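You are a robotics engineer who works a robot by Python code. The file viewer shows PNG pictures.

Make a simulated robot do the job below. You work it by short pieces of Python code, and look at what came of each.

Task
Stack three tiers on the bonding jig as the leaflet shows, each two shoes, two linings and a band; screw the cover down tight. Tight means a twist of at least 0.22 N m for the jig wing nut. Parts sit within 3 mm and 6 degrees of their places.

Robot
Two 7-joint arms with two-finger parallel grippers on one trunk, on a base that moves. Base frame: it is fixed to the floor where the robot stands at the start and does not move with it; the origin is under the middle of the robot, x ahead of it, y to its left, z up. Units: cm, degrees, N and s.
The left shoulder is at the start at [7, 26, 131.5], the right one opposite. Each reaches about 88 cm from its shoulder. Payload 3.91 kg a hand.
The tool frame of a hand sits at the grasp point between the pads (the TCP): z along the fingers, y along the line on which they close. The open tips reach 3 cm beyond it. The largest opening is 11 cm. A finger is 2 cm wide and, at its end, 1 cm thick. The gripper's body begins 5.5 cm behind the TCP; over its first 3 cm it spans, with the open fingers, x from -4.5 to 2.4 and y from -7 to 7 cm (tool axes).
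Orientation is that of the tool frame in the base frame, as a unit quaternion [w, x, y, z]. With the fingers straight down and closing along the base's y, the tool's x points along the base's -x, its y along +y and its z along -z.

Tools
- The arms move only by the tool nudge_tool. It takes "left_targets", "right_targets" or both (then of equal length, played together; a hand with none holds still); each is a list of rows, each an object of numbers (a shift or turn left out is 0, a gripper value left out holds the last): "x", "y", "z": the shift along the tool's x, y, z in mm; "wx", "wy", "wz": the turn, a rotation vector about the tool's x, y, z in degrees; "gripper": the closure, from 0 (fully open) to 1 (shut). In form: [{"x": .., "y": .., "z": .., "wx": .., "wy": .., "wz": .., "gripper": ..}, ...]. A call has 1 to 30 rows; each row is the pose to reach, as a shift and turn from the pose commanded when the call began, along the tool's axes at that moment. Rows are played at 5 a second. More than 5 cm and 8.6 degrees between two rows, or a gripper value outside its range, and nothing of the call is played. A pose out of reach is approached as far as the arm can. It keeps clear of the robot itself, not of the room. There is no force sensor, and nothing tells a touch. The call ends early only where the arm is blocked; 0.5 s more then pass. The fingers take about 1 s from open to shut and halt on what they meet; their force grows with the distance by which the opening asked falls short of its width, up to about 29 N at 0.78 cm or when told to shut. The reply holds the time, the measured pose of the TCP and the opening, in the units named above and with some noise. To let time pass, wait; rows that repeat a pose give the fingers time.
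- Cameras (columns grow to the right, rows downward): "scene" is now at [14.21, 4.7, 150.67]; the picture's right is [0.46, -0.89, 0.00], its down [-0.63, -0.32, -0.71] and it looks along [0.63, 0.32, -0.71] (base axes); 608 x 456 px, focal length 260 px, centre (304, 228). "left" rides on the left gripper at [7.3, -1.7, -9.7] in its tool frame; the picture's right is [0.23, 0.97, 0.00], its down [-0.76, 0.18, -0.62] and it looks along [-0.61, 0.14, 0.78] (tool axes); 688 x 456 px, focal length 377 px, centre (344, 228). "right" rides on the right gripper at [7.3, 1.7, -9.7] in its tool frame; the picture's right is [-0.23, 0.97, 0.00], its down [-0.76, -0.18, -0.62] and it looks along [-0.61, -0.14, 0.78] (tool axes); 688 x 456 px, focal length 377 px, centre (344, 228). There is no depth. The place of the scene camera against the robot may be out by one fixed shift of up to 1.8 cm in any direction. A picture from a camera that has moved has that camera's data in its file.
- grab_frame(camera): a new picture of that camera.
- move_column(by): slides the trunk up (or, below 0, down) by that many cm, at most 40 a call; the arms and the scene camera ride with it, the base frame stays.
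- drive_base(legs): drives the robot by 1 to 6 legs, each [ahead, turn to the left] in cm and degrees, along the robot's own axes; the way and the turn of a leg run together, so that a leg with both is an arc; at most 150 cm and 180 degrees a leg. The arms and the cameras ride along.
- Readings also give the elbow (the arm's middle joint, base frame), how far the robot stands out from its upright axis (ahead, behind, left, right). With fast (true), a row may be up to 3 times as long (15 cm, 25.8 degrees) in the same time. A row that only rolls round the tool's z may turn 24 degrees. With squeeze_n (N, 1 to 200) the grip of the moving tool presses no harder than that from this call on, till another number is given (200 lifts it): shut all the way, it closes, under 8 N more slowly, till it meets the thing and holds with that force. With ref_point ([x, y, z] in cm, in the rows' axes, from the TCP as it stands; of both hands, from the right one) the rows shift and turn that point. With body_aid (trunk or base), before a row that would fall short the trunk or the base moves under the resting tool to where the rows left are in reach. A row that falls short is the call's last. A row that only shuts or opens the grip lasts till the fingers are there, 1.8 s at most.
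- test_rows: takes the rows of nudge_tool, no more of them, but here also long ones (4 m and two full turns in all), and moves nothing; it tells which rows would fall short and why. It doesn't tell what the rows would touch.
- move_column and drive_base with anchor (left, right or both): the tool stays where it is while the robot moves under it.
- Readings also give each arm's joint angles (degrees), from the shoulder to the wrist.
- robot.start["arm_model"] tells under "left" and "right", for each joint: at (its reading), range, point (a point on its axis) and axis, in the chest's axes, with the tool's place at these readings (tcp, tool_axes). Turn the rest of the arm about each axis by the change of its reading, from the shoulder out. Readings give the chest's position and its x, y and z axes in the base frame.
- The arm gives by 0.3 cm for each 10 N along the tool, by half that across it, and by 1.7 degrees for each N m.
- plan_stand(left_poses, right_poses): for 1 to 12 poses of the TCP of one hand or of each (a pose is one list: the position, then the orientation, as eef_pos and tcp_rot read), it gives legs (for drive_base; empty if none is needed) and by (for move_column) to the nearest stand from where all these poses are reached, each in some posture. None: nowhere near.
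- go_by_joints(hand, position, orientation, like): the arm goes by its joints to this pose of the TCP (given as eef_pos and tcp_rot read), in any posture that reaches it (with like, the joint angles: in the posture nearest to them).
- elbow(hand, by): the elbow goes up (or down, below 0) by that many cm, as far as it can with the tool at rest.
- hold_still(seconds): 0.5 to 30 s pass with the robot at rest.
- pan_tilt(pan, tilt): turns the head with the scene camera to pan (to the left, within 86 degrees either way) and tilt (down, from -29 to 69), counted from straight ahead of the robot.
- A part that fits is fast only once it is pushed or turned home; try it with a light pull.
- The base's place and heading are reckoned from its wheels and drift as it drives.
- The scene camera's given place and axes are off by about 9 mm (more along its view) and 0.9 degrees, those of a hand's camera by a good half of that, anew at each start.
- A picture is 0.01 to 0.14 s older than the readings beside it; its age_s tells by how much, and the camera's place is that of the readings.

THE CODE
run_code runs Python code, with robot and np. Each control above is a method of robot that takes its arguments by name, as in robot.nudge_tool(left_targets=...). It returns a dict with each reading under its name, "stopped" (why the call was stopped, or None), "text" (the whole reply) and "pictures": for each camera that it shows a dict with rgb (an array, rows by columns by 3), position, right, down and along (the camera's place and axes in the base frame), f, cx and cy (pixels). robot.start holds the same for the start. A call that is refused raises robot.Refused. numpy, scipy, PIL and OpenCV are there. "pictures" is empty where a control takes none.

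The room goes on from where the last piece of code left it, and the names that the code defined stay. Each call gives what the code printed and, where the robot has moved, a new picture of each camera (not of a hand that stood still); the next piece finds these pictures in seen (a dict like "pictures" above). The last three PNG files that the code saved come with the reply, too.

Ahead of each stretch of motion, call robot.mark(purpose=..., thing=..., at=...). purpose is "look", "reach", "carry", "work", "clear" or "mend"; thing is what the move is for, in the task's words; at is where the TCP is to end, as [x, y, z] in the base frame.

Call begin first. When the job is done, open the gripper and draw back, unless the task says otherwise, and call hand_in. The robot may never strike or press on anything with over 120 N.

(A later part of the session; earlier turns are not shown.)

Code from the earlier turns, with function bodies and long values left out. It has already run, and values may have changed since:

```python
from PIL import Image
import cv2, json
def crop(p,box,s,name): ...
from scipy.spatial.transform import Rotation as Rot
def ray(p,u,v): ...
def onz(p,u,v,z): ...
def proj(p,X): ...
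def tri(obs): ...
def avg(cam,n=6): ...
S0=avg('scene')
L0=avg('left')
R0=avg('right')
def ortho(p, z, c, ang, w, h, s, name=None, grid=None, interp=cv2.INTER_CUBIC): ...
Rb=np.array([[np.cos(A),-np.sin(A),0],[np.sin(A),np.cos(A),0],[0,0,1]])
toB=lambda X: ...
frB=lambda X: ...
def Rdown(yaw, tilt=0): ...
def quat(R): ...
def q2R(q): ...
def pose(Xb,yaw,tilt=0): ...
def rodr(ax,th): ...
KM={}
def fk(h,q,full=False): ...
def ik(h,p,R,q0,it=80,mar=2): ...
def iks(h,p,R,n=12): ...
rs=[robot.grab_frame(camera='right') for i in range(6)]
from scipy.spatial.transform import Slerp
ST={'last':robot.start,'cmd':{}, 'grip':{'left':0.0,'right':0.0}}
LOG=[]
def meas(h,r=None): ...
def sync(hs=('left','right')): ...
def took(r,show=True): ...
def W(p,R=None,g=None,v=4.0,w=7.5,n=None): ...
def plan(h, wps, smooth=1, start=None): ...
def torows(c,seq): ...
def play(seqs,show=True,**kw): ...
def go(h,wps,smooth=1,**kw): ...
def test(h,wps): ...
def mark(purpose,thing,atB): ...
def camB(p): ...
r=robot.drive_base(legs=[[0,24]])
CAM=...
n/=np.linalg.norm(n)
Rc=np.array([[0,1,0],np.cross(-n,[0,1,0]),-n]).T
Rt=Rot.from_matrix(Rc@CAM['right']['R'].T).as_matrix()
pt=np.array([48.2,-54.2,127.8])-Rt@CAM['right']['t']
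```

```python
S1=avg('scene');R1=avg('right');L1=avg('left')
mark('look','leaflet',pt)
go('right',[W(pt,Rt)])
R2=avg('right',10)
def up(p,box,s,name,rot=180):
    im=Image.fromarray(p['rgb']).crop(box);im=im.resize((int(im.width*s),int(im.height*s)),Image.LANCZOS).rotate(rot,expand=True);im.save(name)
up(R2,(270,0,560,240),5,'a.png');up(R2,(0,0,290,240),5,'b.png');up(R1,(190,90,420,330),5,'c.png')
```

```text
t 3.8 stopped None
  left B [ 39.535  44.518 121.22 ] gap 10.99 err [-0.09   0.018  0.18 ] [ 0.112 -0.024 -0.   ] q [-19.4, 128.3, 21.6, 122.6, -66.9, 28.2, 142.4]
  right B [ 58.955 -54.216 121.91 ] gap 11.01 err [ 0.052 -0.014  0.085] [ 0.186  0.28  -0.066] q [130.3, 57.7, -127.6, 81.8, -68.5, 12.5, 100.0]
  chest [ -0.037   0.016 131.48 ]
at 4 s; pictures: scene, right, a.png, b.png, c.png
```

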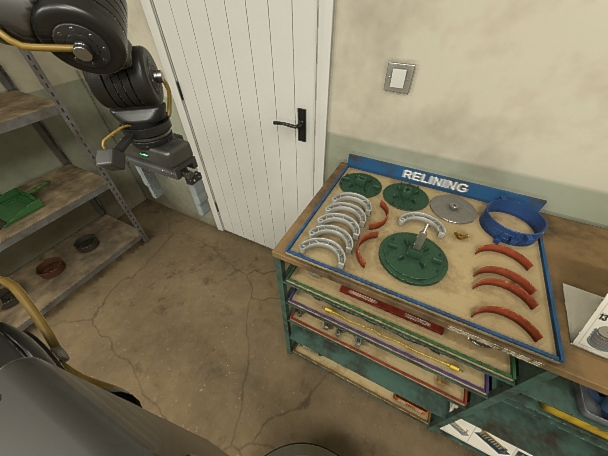

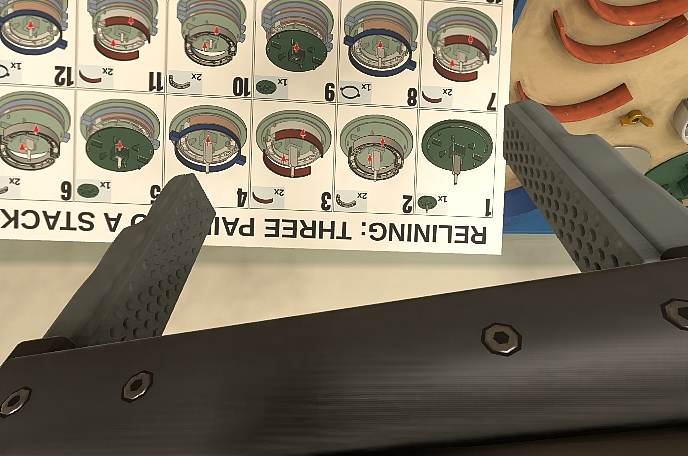

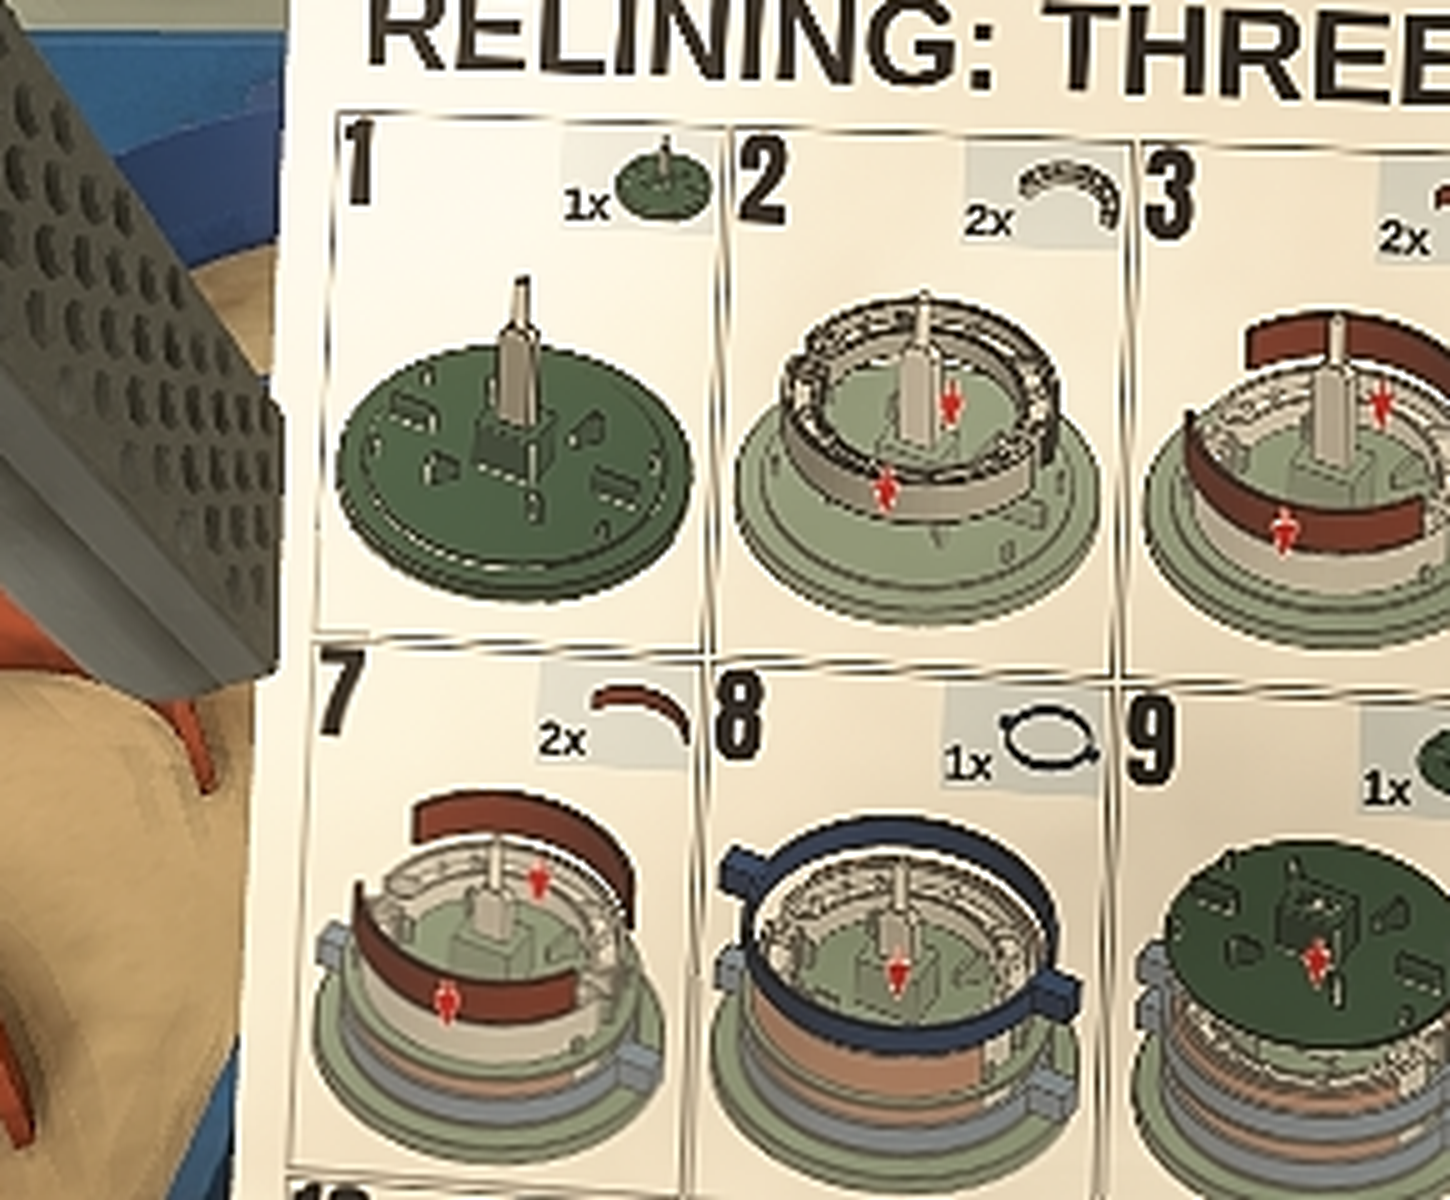

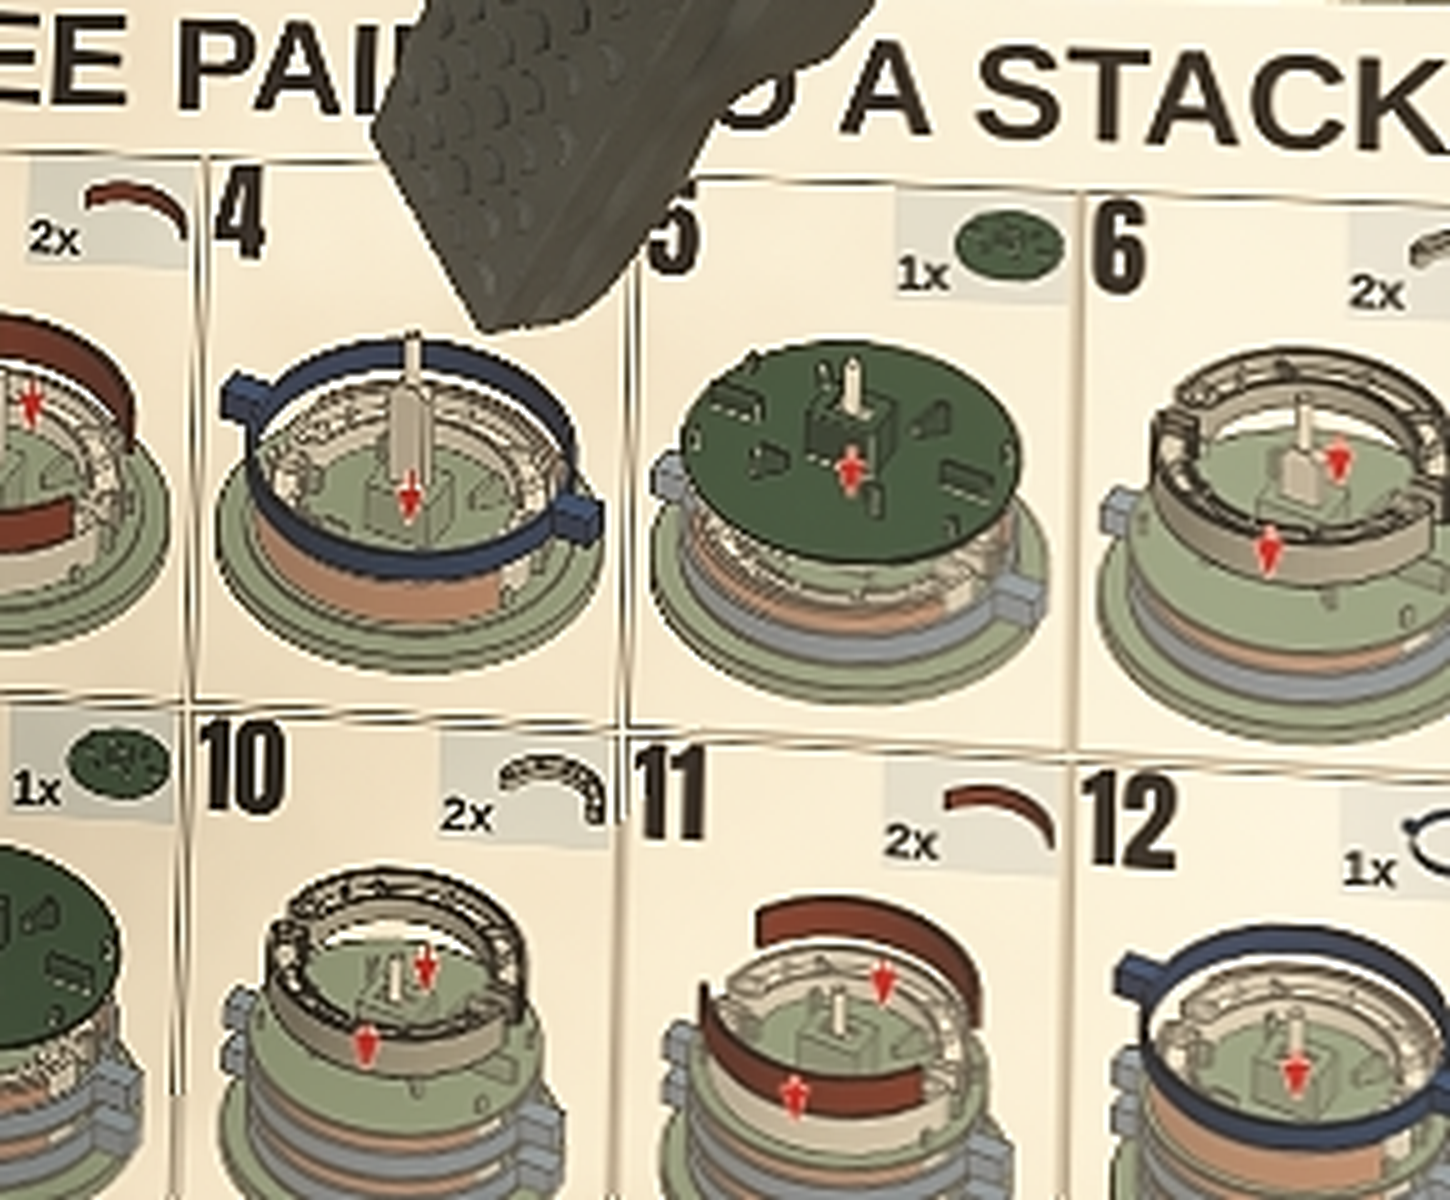

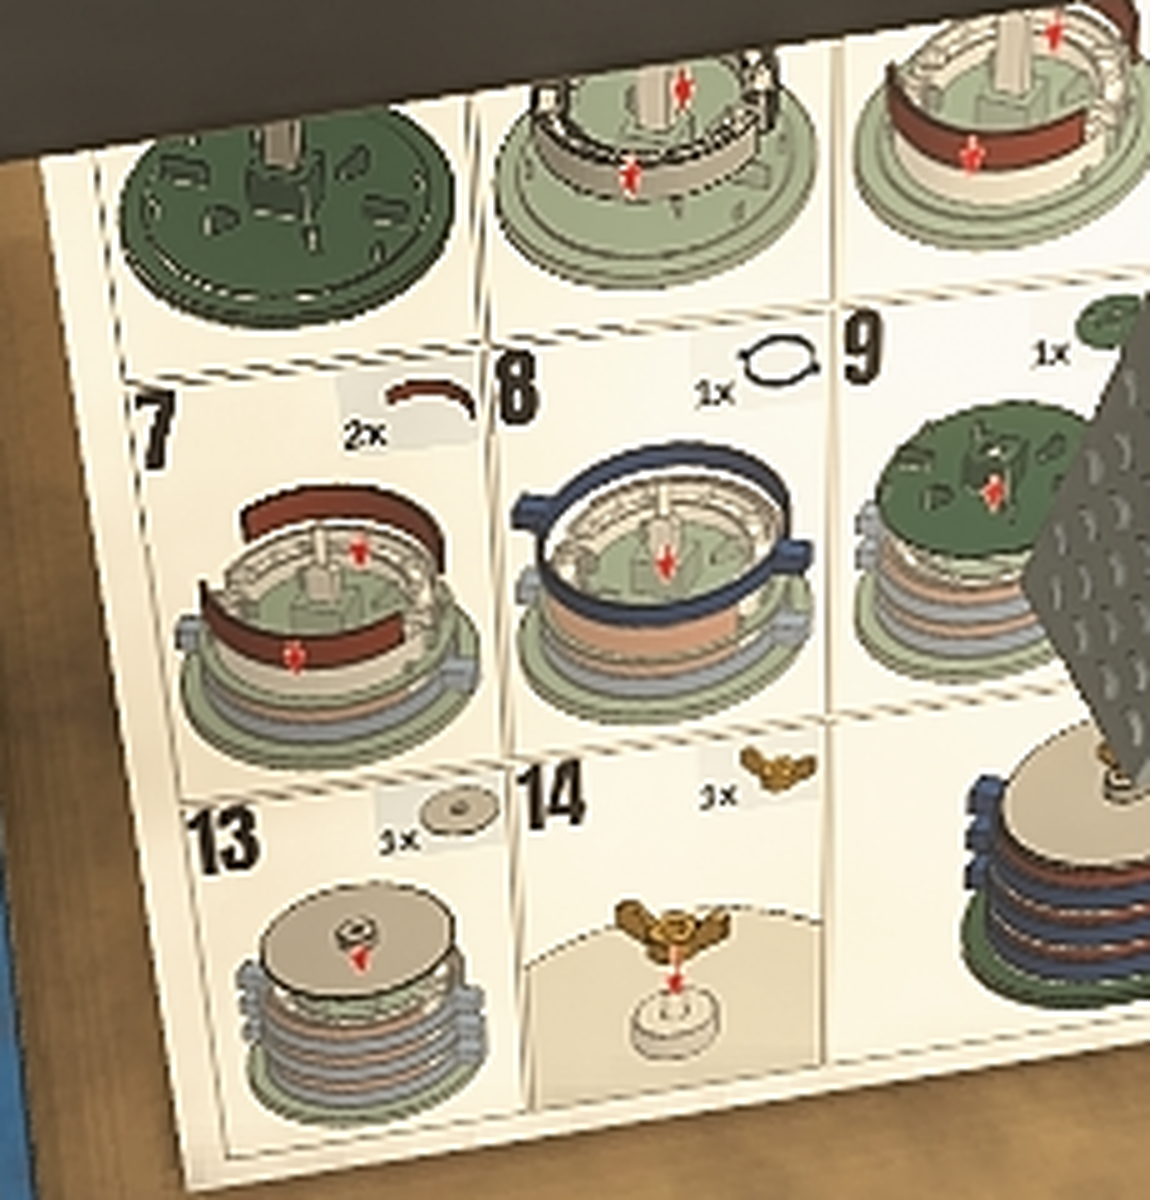

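```python
def camtool(p,h,r):
    t,R=meas(h,r);return R.T@(p['position']-t),(R.T@np.array([p['right'],p['down'],p['along']]).T).T
for p,h,r in [(R0,'right',robot.start),(R1,'right',LOG[0]),(R2,'right',LOG[1]),(L0,'left',robot.start),(L1,'left',LOG[0])]:
    t,R=camtool(p,h,r);print(h,t,R.ravel())
    q=r[h+'_joint angles'];pf,Rf=fk(h,q);Rc=np.array(r['chest axes']).T;print('   fk-meas',Rc@pf+r['chest position']-meas(h,r)[0])
print(LOG[1]['pictures'].keys(),[(k,v['position']) for k,v in LOG[1]['pictures'].items()],R2['position'],seen['right']['position'])
up(R2,(250,105,420,205),9,'a.png');up(R2,(165,0,335,100),9,'b.png');up(R1,(20,125,240,225),7,'c.png')
```

```text
right [  7.21   1.67 -10.  ] [-0.227  0.974 -0.001 -0.762 -0.178 -0.623 -0.607 -0.141  0.782]
   fk-meas [-0.106 -0.163  0.103]
right [ 7.124  1.657 -9.88 ] [-0.225  0.974  0.001 -0.762 -0.175 -0.624 -0.607 -0.141  0.782]
   fk-meas [-0.049  0.056  0.101]
right [ 7.275  1.609 -9.792] [-0.226  0.974 -0.001 -0.761 -0.177 -0.624 -0.607 -0.141  0.782]
   fk-meas [-0.074 -0.102 -0.176]
left [ 7.309 -1.61  -9.625] [ 0.228  0.974 -0.    -0.76   0.178 -0.625 -0.609  0.143  0.78 ]
   fk-meas [-0.163 -0.129  0.063]
left [ 7.328 -1.689 -9.634] [ 0.226  0.974 -0.001 -0.761  0.176 -0.624 -0.608  0.142  0.781]
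   fk-meas [-0.117 -0.016  0.184]
dict_keys([]) [] [ 66.2  -29.97 128.04] [ 66.2  -29.97 128.04]
at 4 s; pictures: a.png, b.png, c.png
```

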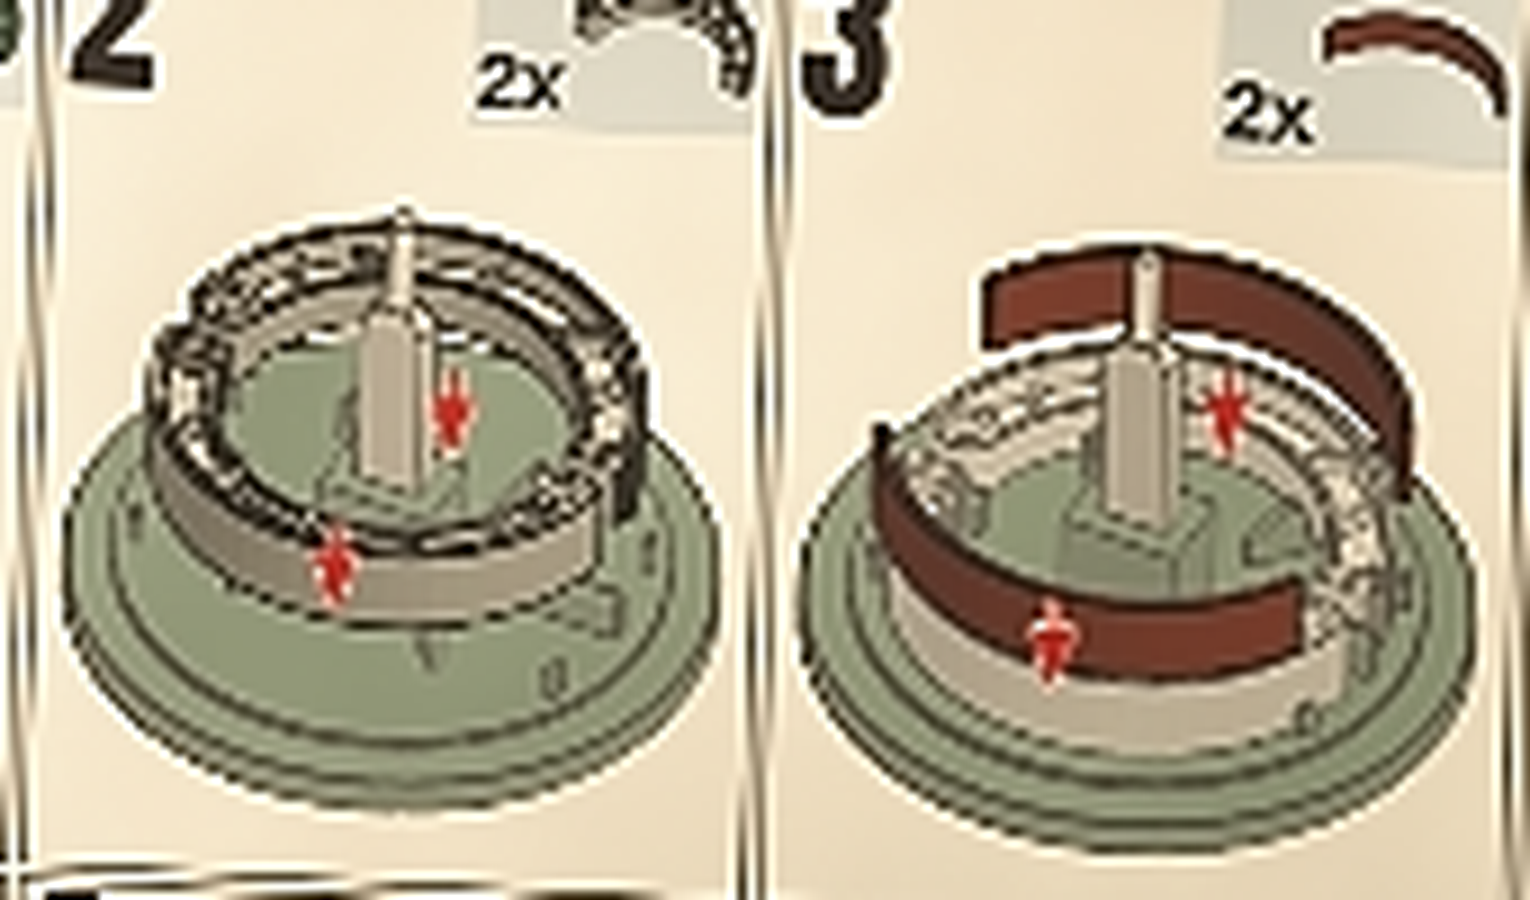

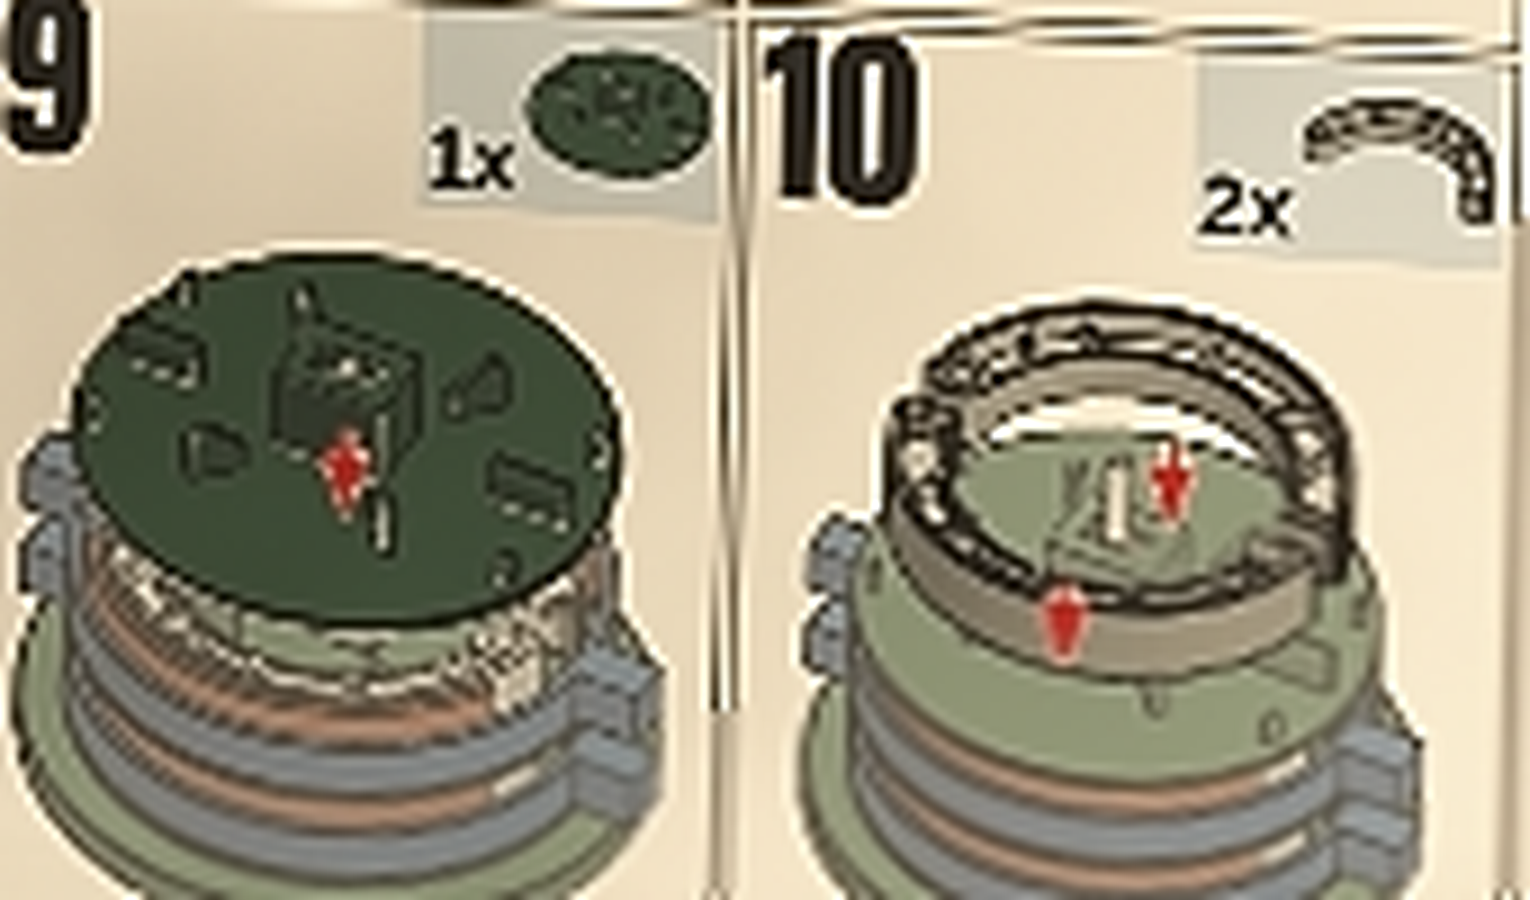

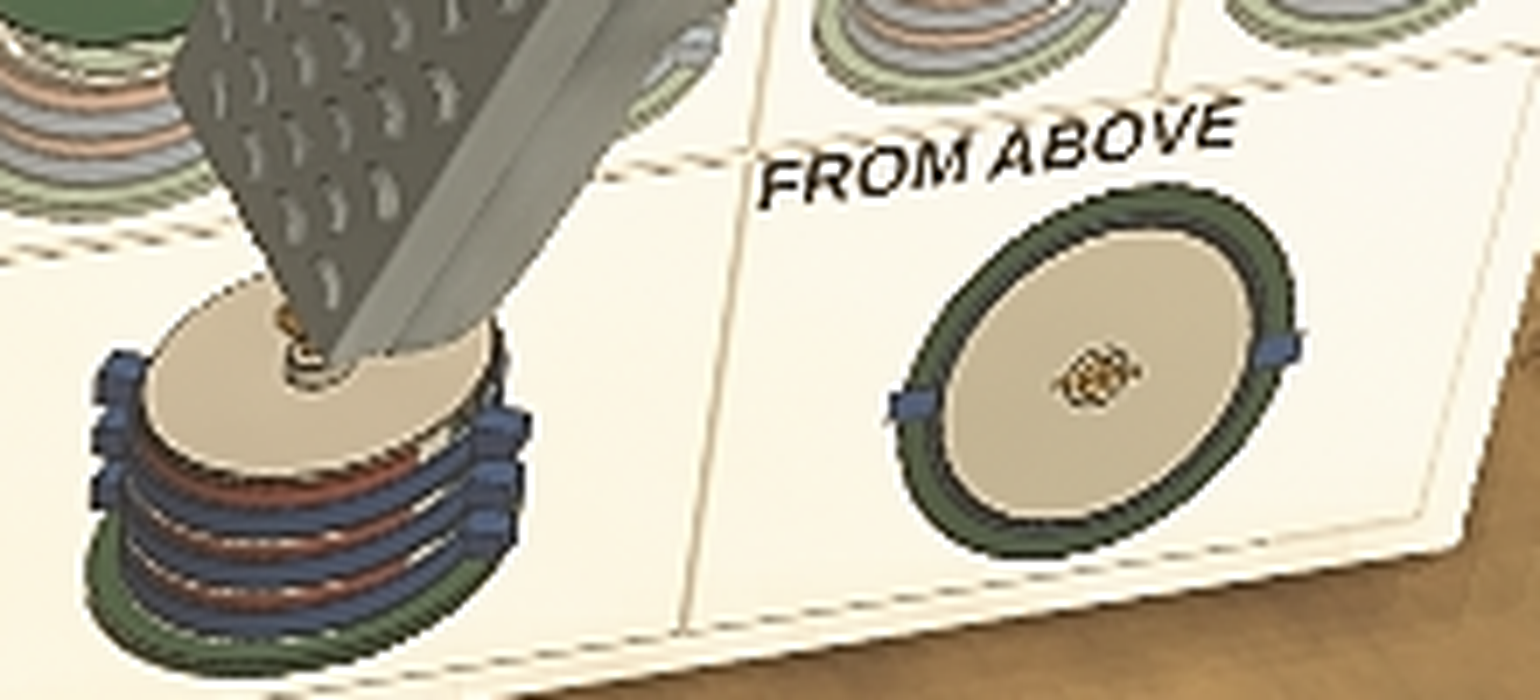

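```python
def ikopt(h,p,R,q0,steps=25):
    # IK, then climb the joint-limit margin in the null space
    lim=KM[h]['lim'];mid=lim.mean(1);hr=(lim[:,1]-lim[:,0])/2
    q,e=ik(h,p,R,q0)
    if e>0.1: return q,e,-99
    for k in range(steps):
        pp,RR,pts,axs=fk(h,q,True);J=np.vstack([np.cross(axs,pp-pts).T,20*axs.T])
        nv=np.linalg.svd(J)[2][-1]
        cost=lambda q:np.sum(np.exp(-(hr-np.abs(q-mid))/12))
        c0=cost(q);best=None
        for s in (4,-4):
            q2,e2=ik(h,p,R,q+s*nv,10)
            if e2<0.1 and cost(q2)<c0-1e-4: best=q2;c0=cost(q2)
        if best is None:break
        q=best
    return q,e,(hr-np.abs(q-mid)).min()
def chain(h,poses,chest,q0=None,verbose=True):
    q=np.array(q0 if q0 is not None else ST['last'][h+'_joint angles']);prev=None;res=[]
    for nm,X,yaw,tilt in poses:
        X=np.array(X,float)
        if prev is not None:
            for s in np.linspace(0,1,8)[1:-1]:
                q,_,_=ikopt(h,prev[0]*(1-s)+X*s-chest,Rdown(prev[1]*(1-s)+yaw*s,prev[2]*(1-s)+tilt*s),q,3)
        q,e,m=ikopt(h,X-chest,Rdown(yaw,tilt),q);prev=(X,yaw,tilt)
        if verbose: print('  %-10s e %.1f marg %.0f'%(nm,e,m),q.round(0),'elbow',(fk(h,q,True)[2][3]+chest).round(0))
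    return q
for cz in (131,122):
    chest=np.array([24.5,0,cz]);print('chest',cz)
    chain('left',[('rdy',[64,44,112],0,0),('shoe1',[66,22,92],-90,0),('far',[80,-2,94],-90,0),('shoe2',[72,22,92],-90,0),('near-270',[66.5,-2,94],-270,0),('shoe5',[92,22,92],-90,0),('shoe6',[92,-2,92],-90,0),('plate',[101.5,23,93],0,20),('plate2',[101.5,5.5,93],0,20),('jig',[73,-2,97],0,20),('near+90',[66.5,-2,94],90,0)],chest)
    chain('right',[('rdy',[64,-30,112],0,0),('lin1',[65,-26,93],90,0),('far',[81,-2,96],90,0),('lin4',[88,-26,93],90,0),('near270',[65,-2,96],270,0),('band',[92,-29,95],90,0),('band',[92,-29,95],0,0),('lug',[73,-11.5,94],90,0),('cover',[102.5,-11,92],0,20),('nut',[89,-14,92],0,0),('jig',[73,-2,104],0,0),('near-90',[65,-2,96],-90,0)],chest)
```

```text
chest 131
  rdy        e 0.0 marg 19 [-31. 127.  19. 125. -57.  15. 146.] elbow [ 46.  56. 150.]
  shoe1      e 8.8 marg -99 [-64. 145.  26. 128. -26.  -8.  75.] elbow [ 61.  47. 142.]
  far        e 25.7 marg -99 [-64. 145.  40. 118. -16.   0.  72.] elbow [ 61.  46. 143.]
  shoe2      e 9.8 marg -99 [-64. 145.  27. 121. -26.  -4.  72.] elbow [ 61.  47. 142.]
  near-270   e 23.1 marg -99 [-64. 145.  51. 136. -33. -11. -92.] elbow [ 61.  46. 143.]
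  shoe5      e 17.5 marg -99 [-64. 145.  37. 103. -33.   1.  64.] elbow [ 61.  46. 143.]
  shoe6      e 30.1 marg -99 [-64. 145.  51. 115. -33.  -5.  76.] elbow [ 61.  46. 143.]
  plate      e 19.6 marg -99 [-64. 145.  38.  97. -29.  -5. 149.] elbow [ 61.  46. 143.]
  plate2     e 28.1 marg -99 [-64. 145.  47. 105. -29.  -7. 154.] elbow [ 61.  46. 143.]
  jig        e 22.0 marg -99 [-64. 145.  50. 126. -29.  -5. 170.] elbow [ 61.  46. 143.]
  near+90    e 34.3 marg -99 [-64. 145.   2. 142.  39. -28. 170.] elbow [ 61.  48. 142.]
  rdy        e 1.2 marg -99 [ 137.   38. -145.  134.  -50.   14.  170.] elbow [ 54. -48. 152.]
  lin1       e 0.0 marg 22 [  93.   37. -123.  122.  -62.  -14.   81.] elbow [ 63. -47. 131.]
  far        e 0.0 marg 18 [  95.   -5. -121.   70.  -61.   15.   78.] elbow [ 69. -20. 132.]
  lin4       e 0.0 marg 22 [  90.   18. -122.   61.  -62.   15.   46.] elbow [ 68. -35. 129.]
  near270    e 0.0 marg 21 [  97.   -2. -119.  109.  -60.   -2.  -71.] elbow [ 69. -22. 134.]
  band       e 0.0 marg 20 [  89.   13. -126.   42.  -64.   25.   35.] elbow [ 69. -32. 129.]
  band       e 0.0 marg 19 [  89.   13. -124.   41.  -65.   25.  124.] elbow [ 69. -32. 129.]
  lug        e 0.0 marg 24 [  95.   12. -121.  100.  -60.   -1.   87.] elbow [ 69. -31. 132.]
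  cover      e 2.3 marg -99 [  83.  -10. -145.   24.  -37.   27.  152.] elbow [ 68. -18. 124.]
  nut        e 0.0 marg 19 [  86.    2. -119.   47.  -65.   17.  139.] elbow [ 69. -25. 127.]
  jig        e 2.4 marg -99 [ 94.   3. -98.  87. -82.   8. 170.] elbow [ 69. -25. 133.]
  near-90    e 16.3 marg -99 [  62.  -20.   18.    4.  -82. -111.  170.] elbow [ 65. -14. 117.]
chest 122
  rdy        e 0.0 marg 16 [-19. 131.  20. 123. -64.  29. 144.] elbow [ 42.  54. 145.]
  shoe1      e 3.8 marg -99 [-64. 145.  44. 130. -46.  -2.  85.] elbow [ 61.  46. 134.]
  far        e 21.7 marg -99 [-64. 145.  61. 125. -40.  -8.  84.] elbow [ 61.  45. 135.]
  shoe2      e 4.8 marg -99 [-64. 145.  43. 121. -44.   2.  79.] elbow [ 61.  46. 134.]
  near-270   e 19.4 marg -99 [-64. 145.  62. 139. -41. -12. -83.] elbow [ 61.  45. 135.]
  shoe5      e 12.9 marg -99 [-64. 145.  44. 101. -39.   4.  65.] elbow [ 61.  46. 134.]
  shoe6      e 26.2 marg -99 [-64. 145.  59. 118. -40. -11.  79.] elbow [ 61.  46. 135.]
  plate      e 14.7 marg -99 [-64. 145.  45.  95. -34.  -4. 147.] elbow [ 61.  46. 134.]
  plate2     e 23.6 marg -99 [-64. 145.  54. 104. -34.  -8. 154.] elbow [ 61.  46. 135.]
  jig        e 18.2 marg -99 [-64. 145.  54. 135. -27. -22. 170.] elbow [ 61.  46. 135.]
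  near+90    e 32.2 marg -99 [-64. 145.  17. 142.  25. -39. 170.] elbow [ 61.  47. 133.]
  rdy        e 0.7 marg -99 [ 130.   48. -108.  131.  -82.   29.  170.] elbow [ 53. -52. 139.]
  lin1       e 0.0 marg 14 [ 109.   37. -125.  130.  -63.   -3.   88.] elbow [ 62. -47. 130.]
  far        e 0.0 marg 19 [ 106.   -4. -121.   77.  -62.   23.   82.] elbow [ 68. -21. 131.]
  lin4       e 0.0 marg 19 [ 101.   20. -125.   69.  -65.   21.   51.] elbow [ 68. -36. 127.]
  near270    e 0.0 marg 22 [ 112.   -1. -116.  115.  -57.    9.  -66.] elbow [ 67. -22. 135.]
  band       e 0.0 marg 16 [ 100.   15. -128.   51.  -68.   30.   38.] elbow [ 68. -34. 127.]
  band       e 0.0 marg 17 [ 101.   15. -129.   51.  -67.   30.  129.] elbow [ 68. -34. 127.]
  lug        e 0.0 marg 25 [ 108.   13. -121.  107.  -59.    9.   92.] elbow [ 68. -32. 132.]
  cover      e 0.5 marg -99 [  90.  -11. -145.   22.  -45.   33.  148.] elbow [ 68. -17. 119.]
  nut        e 0.0 marg 17 [  98.    5. -122.   58.  -67.   22.  146.] elbow [ 69. -26. 125.]
  jig        e 2.8 marg -99 [ 107.    2. -100.   88.  -82.   22.  170.] elbow [ 68. -24. 133.]
  near-90    e 30.2 marg -99 [  93.  -21. -145.   26.  -82.  113.  170.] elbow [ 66. -11. 121.]
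at 4 s; pictures: none, as the robot has not moved
```

```python
ch=toB(ST['last']['chest position'])
qL,e,m=ikopt('left',np.array([47,28,119])-ch,Rdown(-90),[110,37,-125,125,-62,-5,85]);print(qL,e,m)
print(test('right',[W([45,-33,119],Rdown(90))]))
mark('reach','lining',[45,-33,119])
go('right',[W([45,-33,119],Rdown(90))])
mark('reach','shoe',[47,28,119])
r=robot.go_by_joints(hand='left',position=[float(x) for x in frB([47,28,119])],orientation=[float(x) for x in quat(Rb@Rdown(-90))],like=[float(x) for x in qL])
ST['cmd']['left']=(frB([47,28,119]),Rb@Rdown(-90));took(r);print(r['text'])
```

```text
[ 132.378   35.879 -126.099  117.005  -67.035   25.721   75.546] 0.007509335370715655 16.96526165352843
every row is in reach
t 6.6 stopped None
  left B [ 39.524  44.469 121.26 ] gap 10.99 err [-0.102 -0.031  0.22 ] [ 0.112 -0.024 -0.   ] q [-19.3, 128.3, 21.6, 122.6, -66.9, 28.3, 142.3]
  right B [ 45.084 -33.077 118.98 ] gap 11.01 err [ 0.084 -0.077 -0.02 ] [-0.096 -0.062 -0.077] q [132.7, 44.4, -124.2, 120.0, -73.5, 24.0, 69.8]
  chest [ -0.057  -0.029 131.43 ]
t 13.7 stopped None
  left B [ 46.948  28.05  118.94 ] gap 10.99 err [-0.052  0.05  -0.06 ] [-0.159  0.034  0.082] q [130.7, 37.5, -122.8, 117.3, -70.2, 25.2, 75.4]
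  right B [ 45.116 -33.08  119.   ] gap 11.01 err [ 0.116 -0.08   0.   ] [-0.096 -0.062 -0.173] q [132.8, 44.4, -124.2, 119.9, -73.5, 24.2, 69.8]
  chest [ -0.004   0.089 131.45 ]
clock: 13.7
left_eef_pos: [31.48, 44.72, 118.94]
left_tcp_rot: [0.001, 0.544, 0.839, -0.001]
left_finger_gap: 10.99
left_joint angles: [130.7, 37.5, -122.8, 117.3, -70.2, 25.2, 75.4]
left_elbow: [10.5, 55.72, 150.7]
right_eef_pos: [54.67, -11.87, 119.0]
right_tcp_rot: [0.0, 0.838, -0.546, 0.001]
right_finger_gap: 11.01
right_joint angles: [132.8, 44.4, -124.2, 119.9, -73.5, 24.2, 69.8]
right_elbow: [46.97, -34.61, 149.52]
trunk travel left (down, up): [-82.5, 11.5]
robot x, y, heading: [-0.22, 0.28, 23.8]
stands out: [53.8, 28.4, 54.9, 58.5]
chest position: [-0.04, 0.08, 131.45]
chest axes: [[0.9159, 0.4015, -0.0001], [-0.4015, 0.9159, -0.0001], [0.0001, 0.0002, 1.0]]
head pan, tilt: [27.1, 44.9]
at 14 s; pictures: scene, right, left
```

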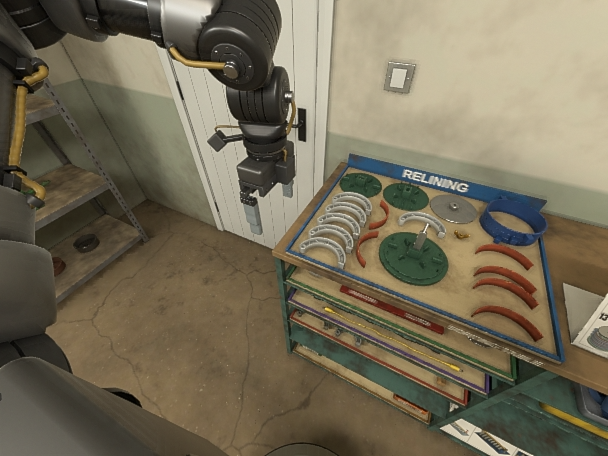

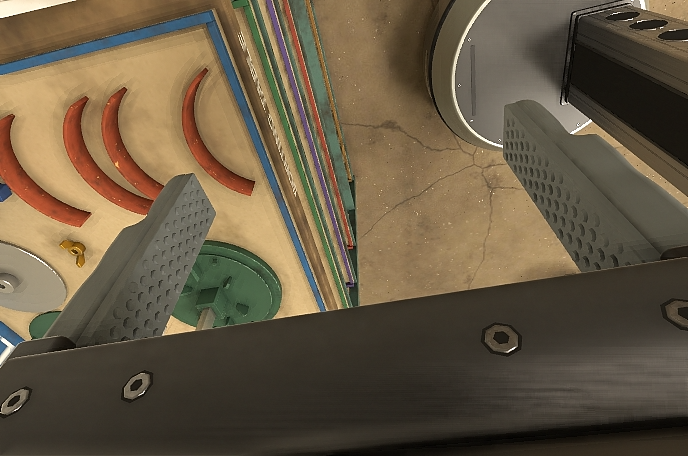

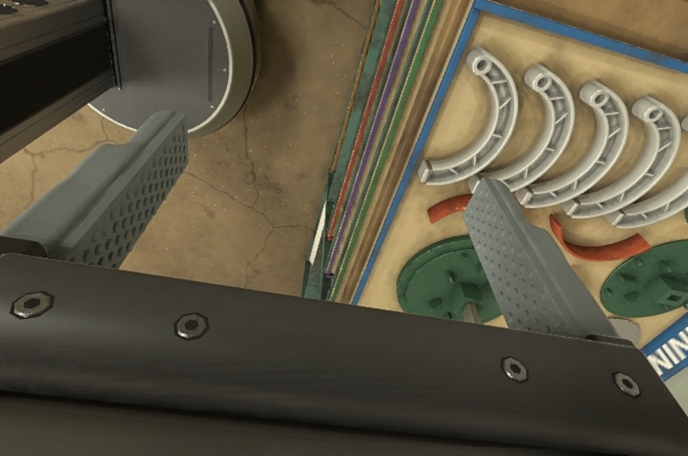

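```python
S3=avg('scene');R3=avg('right');L3=avg('left')
for z in (3,10,20): print(z,toB(onz(R3,427,60,z)),toB(onz(L3,260,50,z)),toB(onz(R3,358,260,z)),toB(onz(L3,305,270,z)))
print(tri([(R3,212,12),(S3,563,358)]),toB(tri([(R3,212,12),(S3,563,358)])[0]))
print(toB(onz(R3,228,10,87.5)),toB(onz(R3,336,305,87.5)))
```

```text
3 [25.9   -2.974  3.   ] [26.761  0.443  3.   ] [65.029 76.47   3.   ] [ 56.127 -91.006   3.   ]
10 [26.877 -5.055 10.   ] [27.793  2.388 10.   ] [63.83 69.97 10.  ] [ 55.521 -83.962  10.   ]
20 [28.273 -8.028 20.   ] [29.267  5.166 20.   ] [62.117 60.684 20.   ] [ 54.657 -73.899  20.   ]
(array([ 67.328, -10.705,  90.143]), [array([-4.781,  5.221]), array([1.296, 3.293])]) [ 57.153 -37.164  90.143]
[ 55.862 -37.051  87.5  ] [56.291  7.263 87.5  ]
at 14 s; pictures: none, as the robot has not moved
```

```python
mark('reach','shoe',[71,28,112])
r=robot.drive_base(legs=[[24,0]]);ST['last']=r;sync();took(r)
r=robot.move_column(by=-7);ST['last']=r;sync();took(r)
r=robot.pan_tilt(pan=-2,tilt=54);ST['last']=r;sync();took(r);print(r['text'])
```

```text
t 16.0 stopped None
  left B [ 71.745  27.715 118.91 ] gap 10.99 err [0. 0. 0.] [0. 0. 0.] q [130.7, 37.5, -122.8, 117.3, -70.2, 25.2, 75.4]
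  right B [ 69.716 -33.317 118.84 ] gap 11.01 err [0. 0. 0.] [0. 0. 0.] q [132.8, 44.4, -124.2, 119.9, -73.5, 24.2, 69.8]
  chest [ 24.774  -0.314 131.45 ]
t 17.4 stopped None
  left B [ 71.452  27.769 112.07 ] gap 10.99 err [0. 0. 0.] [0. 0. 0.] q [130.9, 37.4, -122.8, 117.2, -70.2, 25.4, 75.4]
  right B [ 69.506 -33.321 111.94 ] gap 11.01 err [0. 0. 0.] [0. 0. 0.] q [133.0, 44.4, -124.3, 119.9, -73.6, 24.4, 69.7]
  chest [ 24.464  -0.372 124.35 ]
t 18.8 stopped None
  left B [ 71.524  27.758 111.95 ] gap 10.99 err [0. 0. 0.] [0. 0. 0.] q [130.9, 37.4, -122.8, 117.2, -70.2, 25.3, 75.4]
  right B [ 69.602 -33.375 111.93 ] gap 11.01 err [0. 0. 0.] [0. 0. 0.] q [133.0, 44.4, -124.3, 119.9, -73.5, 24.3, 69.8]
  chest [ 24.473  -0.278 124.39 ]
clock: 18.8
left_eef_pos: [54.05, 54.45, 111.95]
left_tcp_rot: [0.001, 0.543, 0.84, -0.001]
left_finger_gap: 10.99
left_joint angles: [130.9, 37.4, -122.8, 117.2, -70.2, 25.3, 75.4]
left_elbow: [33.03, 65.75, 143.72]
right_eef_pos: [77.16, -2.18, 111.93]
right_tcp_rot: [0.0, 0.838, -0.546, 0.001]
right_finger_gap: 11.01
right_joint angles: [133.0, 44.4, -124.3, 119.9, -73.5, 24.3, 69.8]
right_elbow: [69.6, -25.04, 142.9]
trunk travel left (down, up): [-75.4, 18.6]
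robot x, y, heading: [22.86, 9.84, 23.8]
stands out: [53.9, 28.4, 54.8, 58.6]
chest position: [22.47, 9.7, 124.39]
chest axes: [[0.9157, 0.4018, -0.0002], [-0.4018, 0.9157, 0.0], [0.0002, 0.0001, 1.0]]
head pan, tilt: [-2.0, 53.9]
at 19 s; pictures: scene, right, left
```

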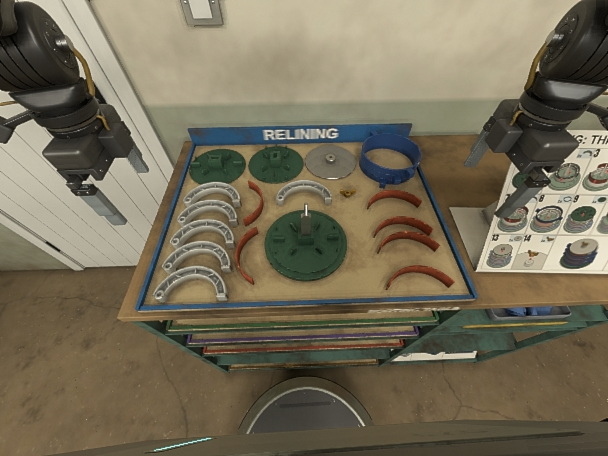

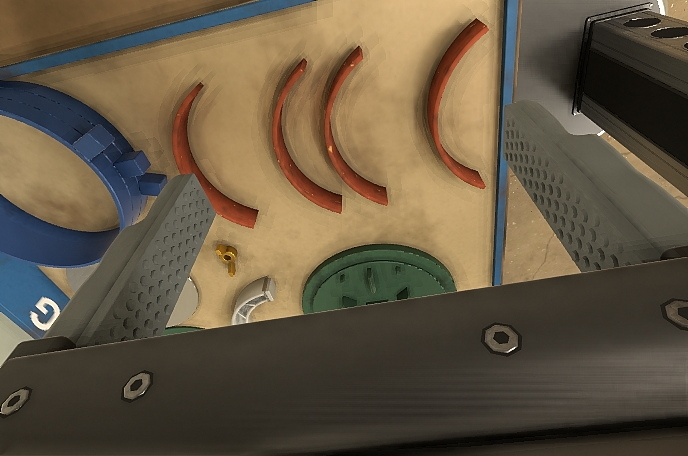

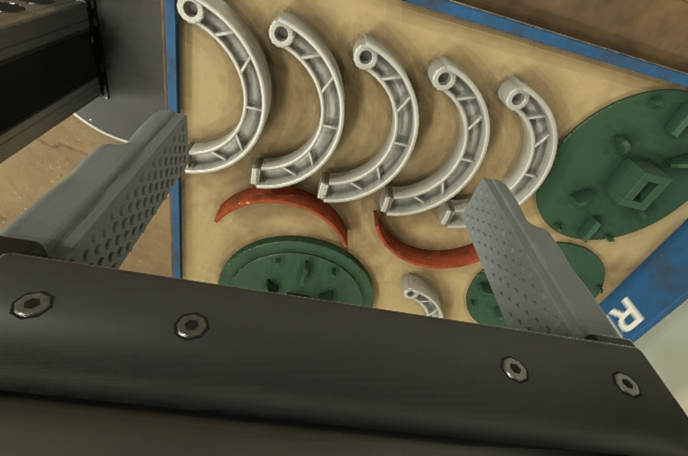

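```python
a_,b_=np.radians(13.13),np.radians(38.5)
for h,s in (('right',1),('left',-1)):
    rt=np.array([-s*np.sin(a_),np.cos(a_),0]);al=np.array([-np.sin(b_)*np.cos(a_),-s*np.sin(b_)*np.sin(a_),np.cos(b_)])
    CAM[h]=dict(t=np.array([7.304,s*1.704,-9.7]),R=np.array([rt,np.cross(al,rt),al]).T,d=np.zeros(6))
def orth(M):
    U,_,Vt=np.linalg.svd(M);return U@Vt
V={}
def snap(name,cam,n=6):
    p=camB(avg(cam,n));v=dict(rgb=p['rgb'],cam=cam,f=p['f'],cx=p['cx'],cy=p['cy'],name=name)
    Rc=orth(np.array([p['right'],p['down'],p['along']]).T)
    if cam=='scene': v['p0'],v['R0']=p['position'],Rc
    else:
        v['Rt']=Rc@CAM[cam]['R'].T;v['pt']=p['position']-v['Rt']@CAM[cam]['t'];v['gap']=ST['last'][cam+'_finger_gap']
        v['cmd']=(toB(ST['cmd'][cam][0]),Rb.T@ST['cmd'][cam][1]);m=meas(cam);v['meas']=(toB(m[0]),Rb.T@m[1])
    V[name]=v;return v
CAM['scene']=dict(d=np.zeros(6))
def cam(v,d=None,tool=False):
    # calibrated camera of a view (bench frame, or tool frame)
    c=CAM[v['cam']];d=c['d'] if d is None else d;dR=Rot.from_rotvec(np.radians(d[3:6])).as_matrix()
    if v['cam']=='scene': p=v['p0']+v['R0']@d[:3];R=v['R0']@dR
    else:
        p=c['t']+d[:3];R=c['R']@dR
        if not tool: p=v['pt']+v['Rt']@p;R=v['Rt']@R
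    return dict(position=p,right=R[:,0],down=R[:,1],along=R[:,2],f=v['f'],cx=v['cx']-0.5,cy=v['cy']-0.5,rgb=v['rgb'])
for n,c in (('S4','scene'),('L4','left'),('R4','right')): snap(n,c,8)
def zoom(v,box,s,name,curves=(),pts=(),gamma=1.0,ticks=10):
    im=v['rgb'] if isinstance(v,dict) else v
    x0,y0,x1,y1=box;im=im[y0:y1,x0:x1]
    if gamma!=1: im=(255*(im/255.)**gamma).astype(np.uint8)
    im=cv2.resize(im,None,fx=s,fy=s,interpolation=cv2.INTER_CUBIC)
    tr=lambda uv:((np.asarray(uv)-[x0,y0]+0.5)*s-0.5)
    cols=[(0,255,255),(255,0,255),(255,255,0),(0,255,0),(255,128,0),(255,255,255)]
    for i,c in enumerate(curves):
        cv2.polylines(im,[(tr(c)*16).round().astype(np.int32)],False,cols[i%6],1,cv2.LINE_AA,4)
    for p in pts:
        p=tr(p);cv2.drawMarker(im,(int(round(p[0])),int(round(p[1]))),(255,0,0),cv2.MARKER_CROSS,9,1)
    if ticks:
        for x in range(-(-x0//ticks)*ticks,x1,ticks):
            X=int(tr([x,0])[0]);cv2.line(im,(X,0),(X,6),(255,255,0),1)
            if ticks*s>=35 or x%(2*ticks)==0: cv2.putText(im,str(x),(X-12,18),0,0.4,(255,255,0),1)
        for y in range(-(-y0//ticks)*ticks,y1,ticks):
            Y=int(tr([0,y])[1]);cv2.line(im,(0,Y),(6,Y),(255,255,0),1)
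            if ticks*s>=20 or y%(2*ticks)==0: cv2.putText(im,str(y),(8,Y+4),0,0.4,(255,255,0),1)
    if name: Image.fromarray(im).save(name)
    return im
def fingers(gap):
    return [np.array([[1,s*gap/2,-5.5],[1,s*gap/2,3],[-1,s*gap/2,3],[-1,s*gap/2,-5.5]]) for s in (1,-1)]
for n,f in (('L4','a.png'),('R4','b.png')):
    v=V[n];print(n,v['pt'],v['meas'][0])
    zoom(v,(0,80,688,400),2.3,f,[proj(cam(v,tool=True),c) for c in fingers(11)],ticks=20)
zoom(V['S4'],(130,115,490,315),4.4,'c.png');
```

```text
L4 [ 71.59   27.698 111.964] [ 71.524  27.758 111.95 ]
R4 [ 69.714 -33.442 112.143] [ 69.602 -33.375 111.93 ]
at 19 s; pictures: a.png, b.png, c.png
```

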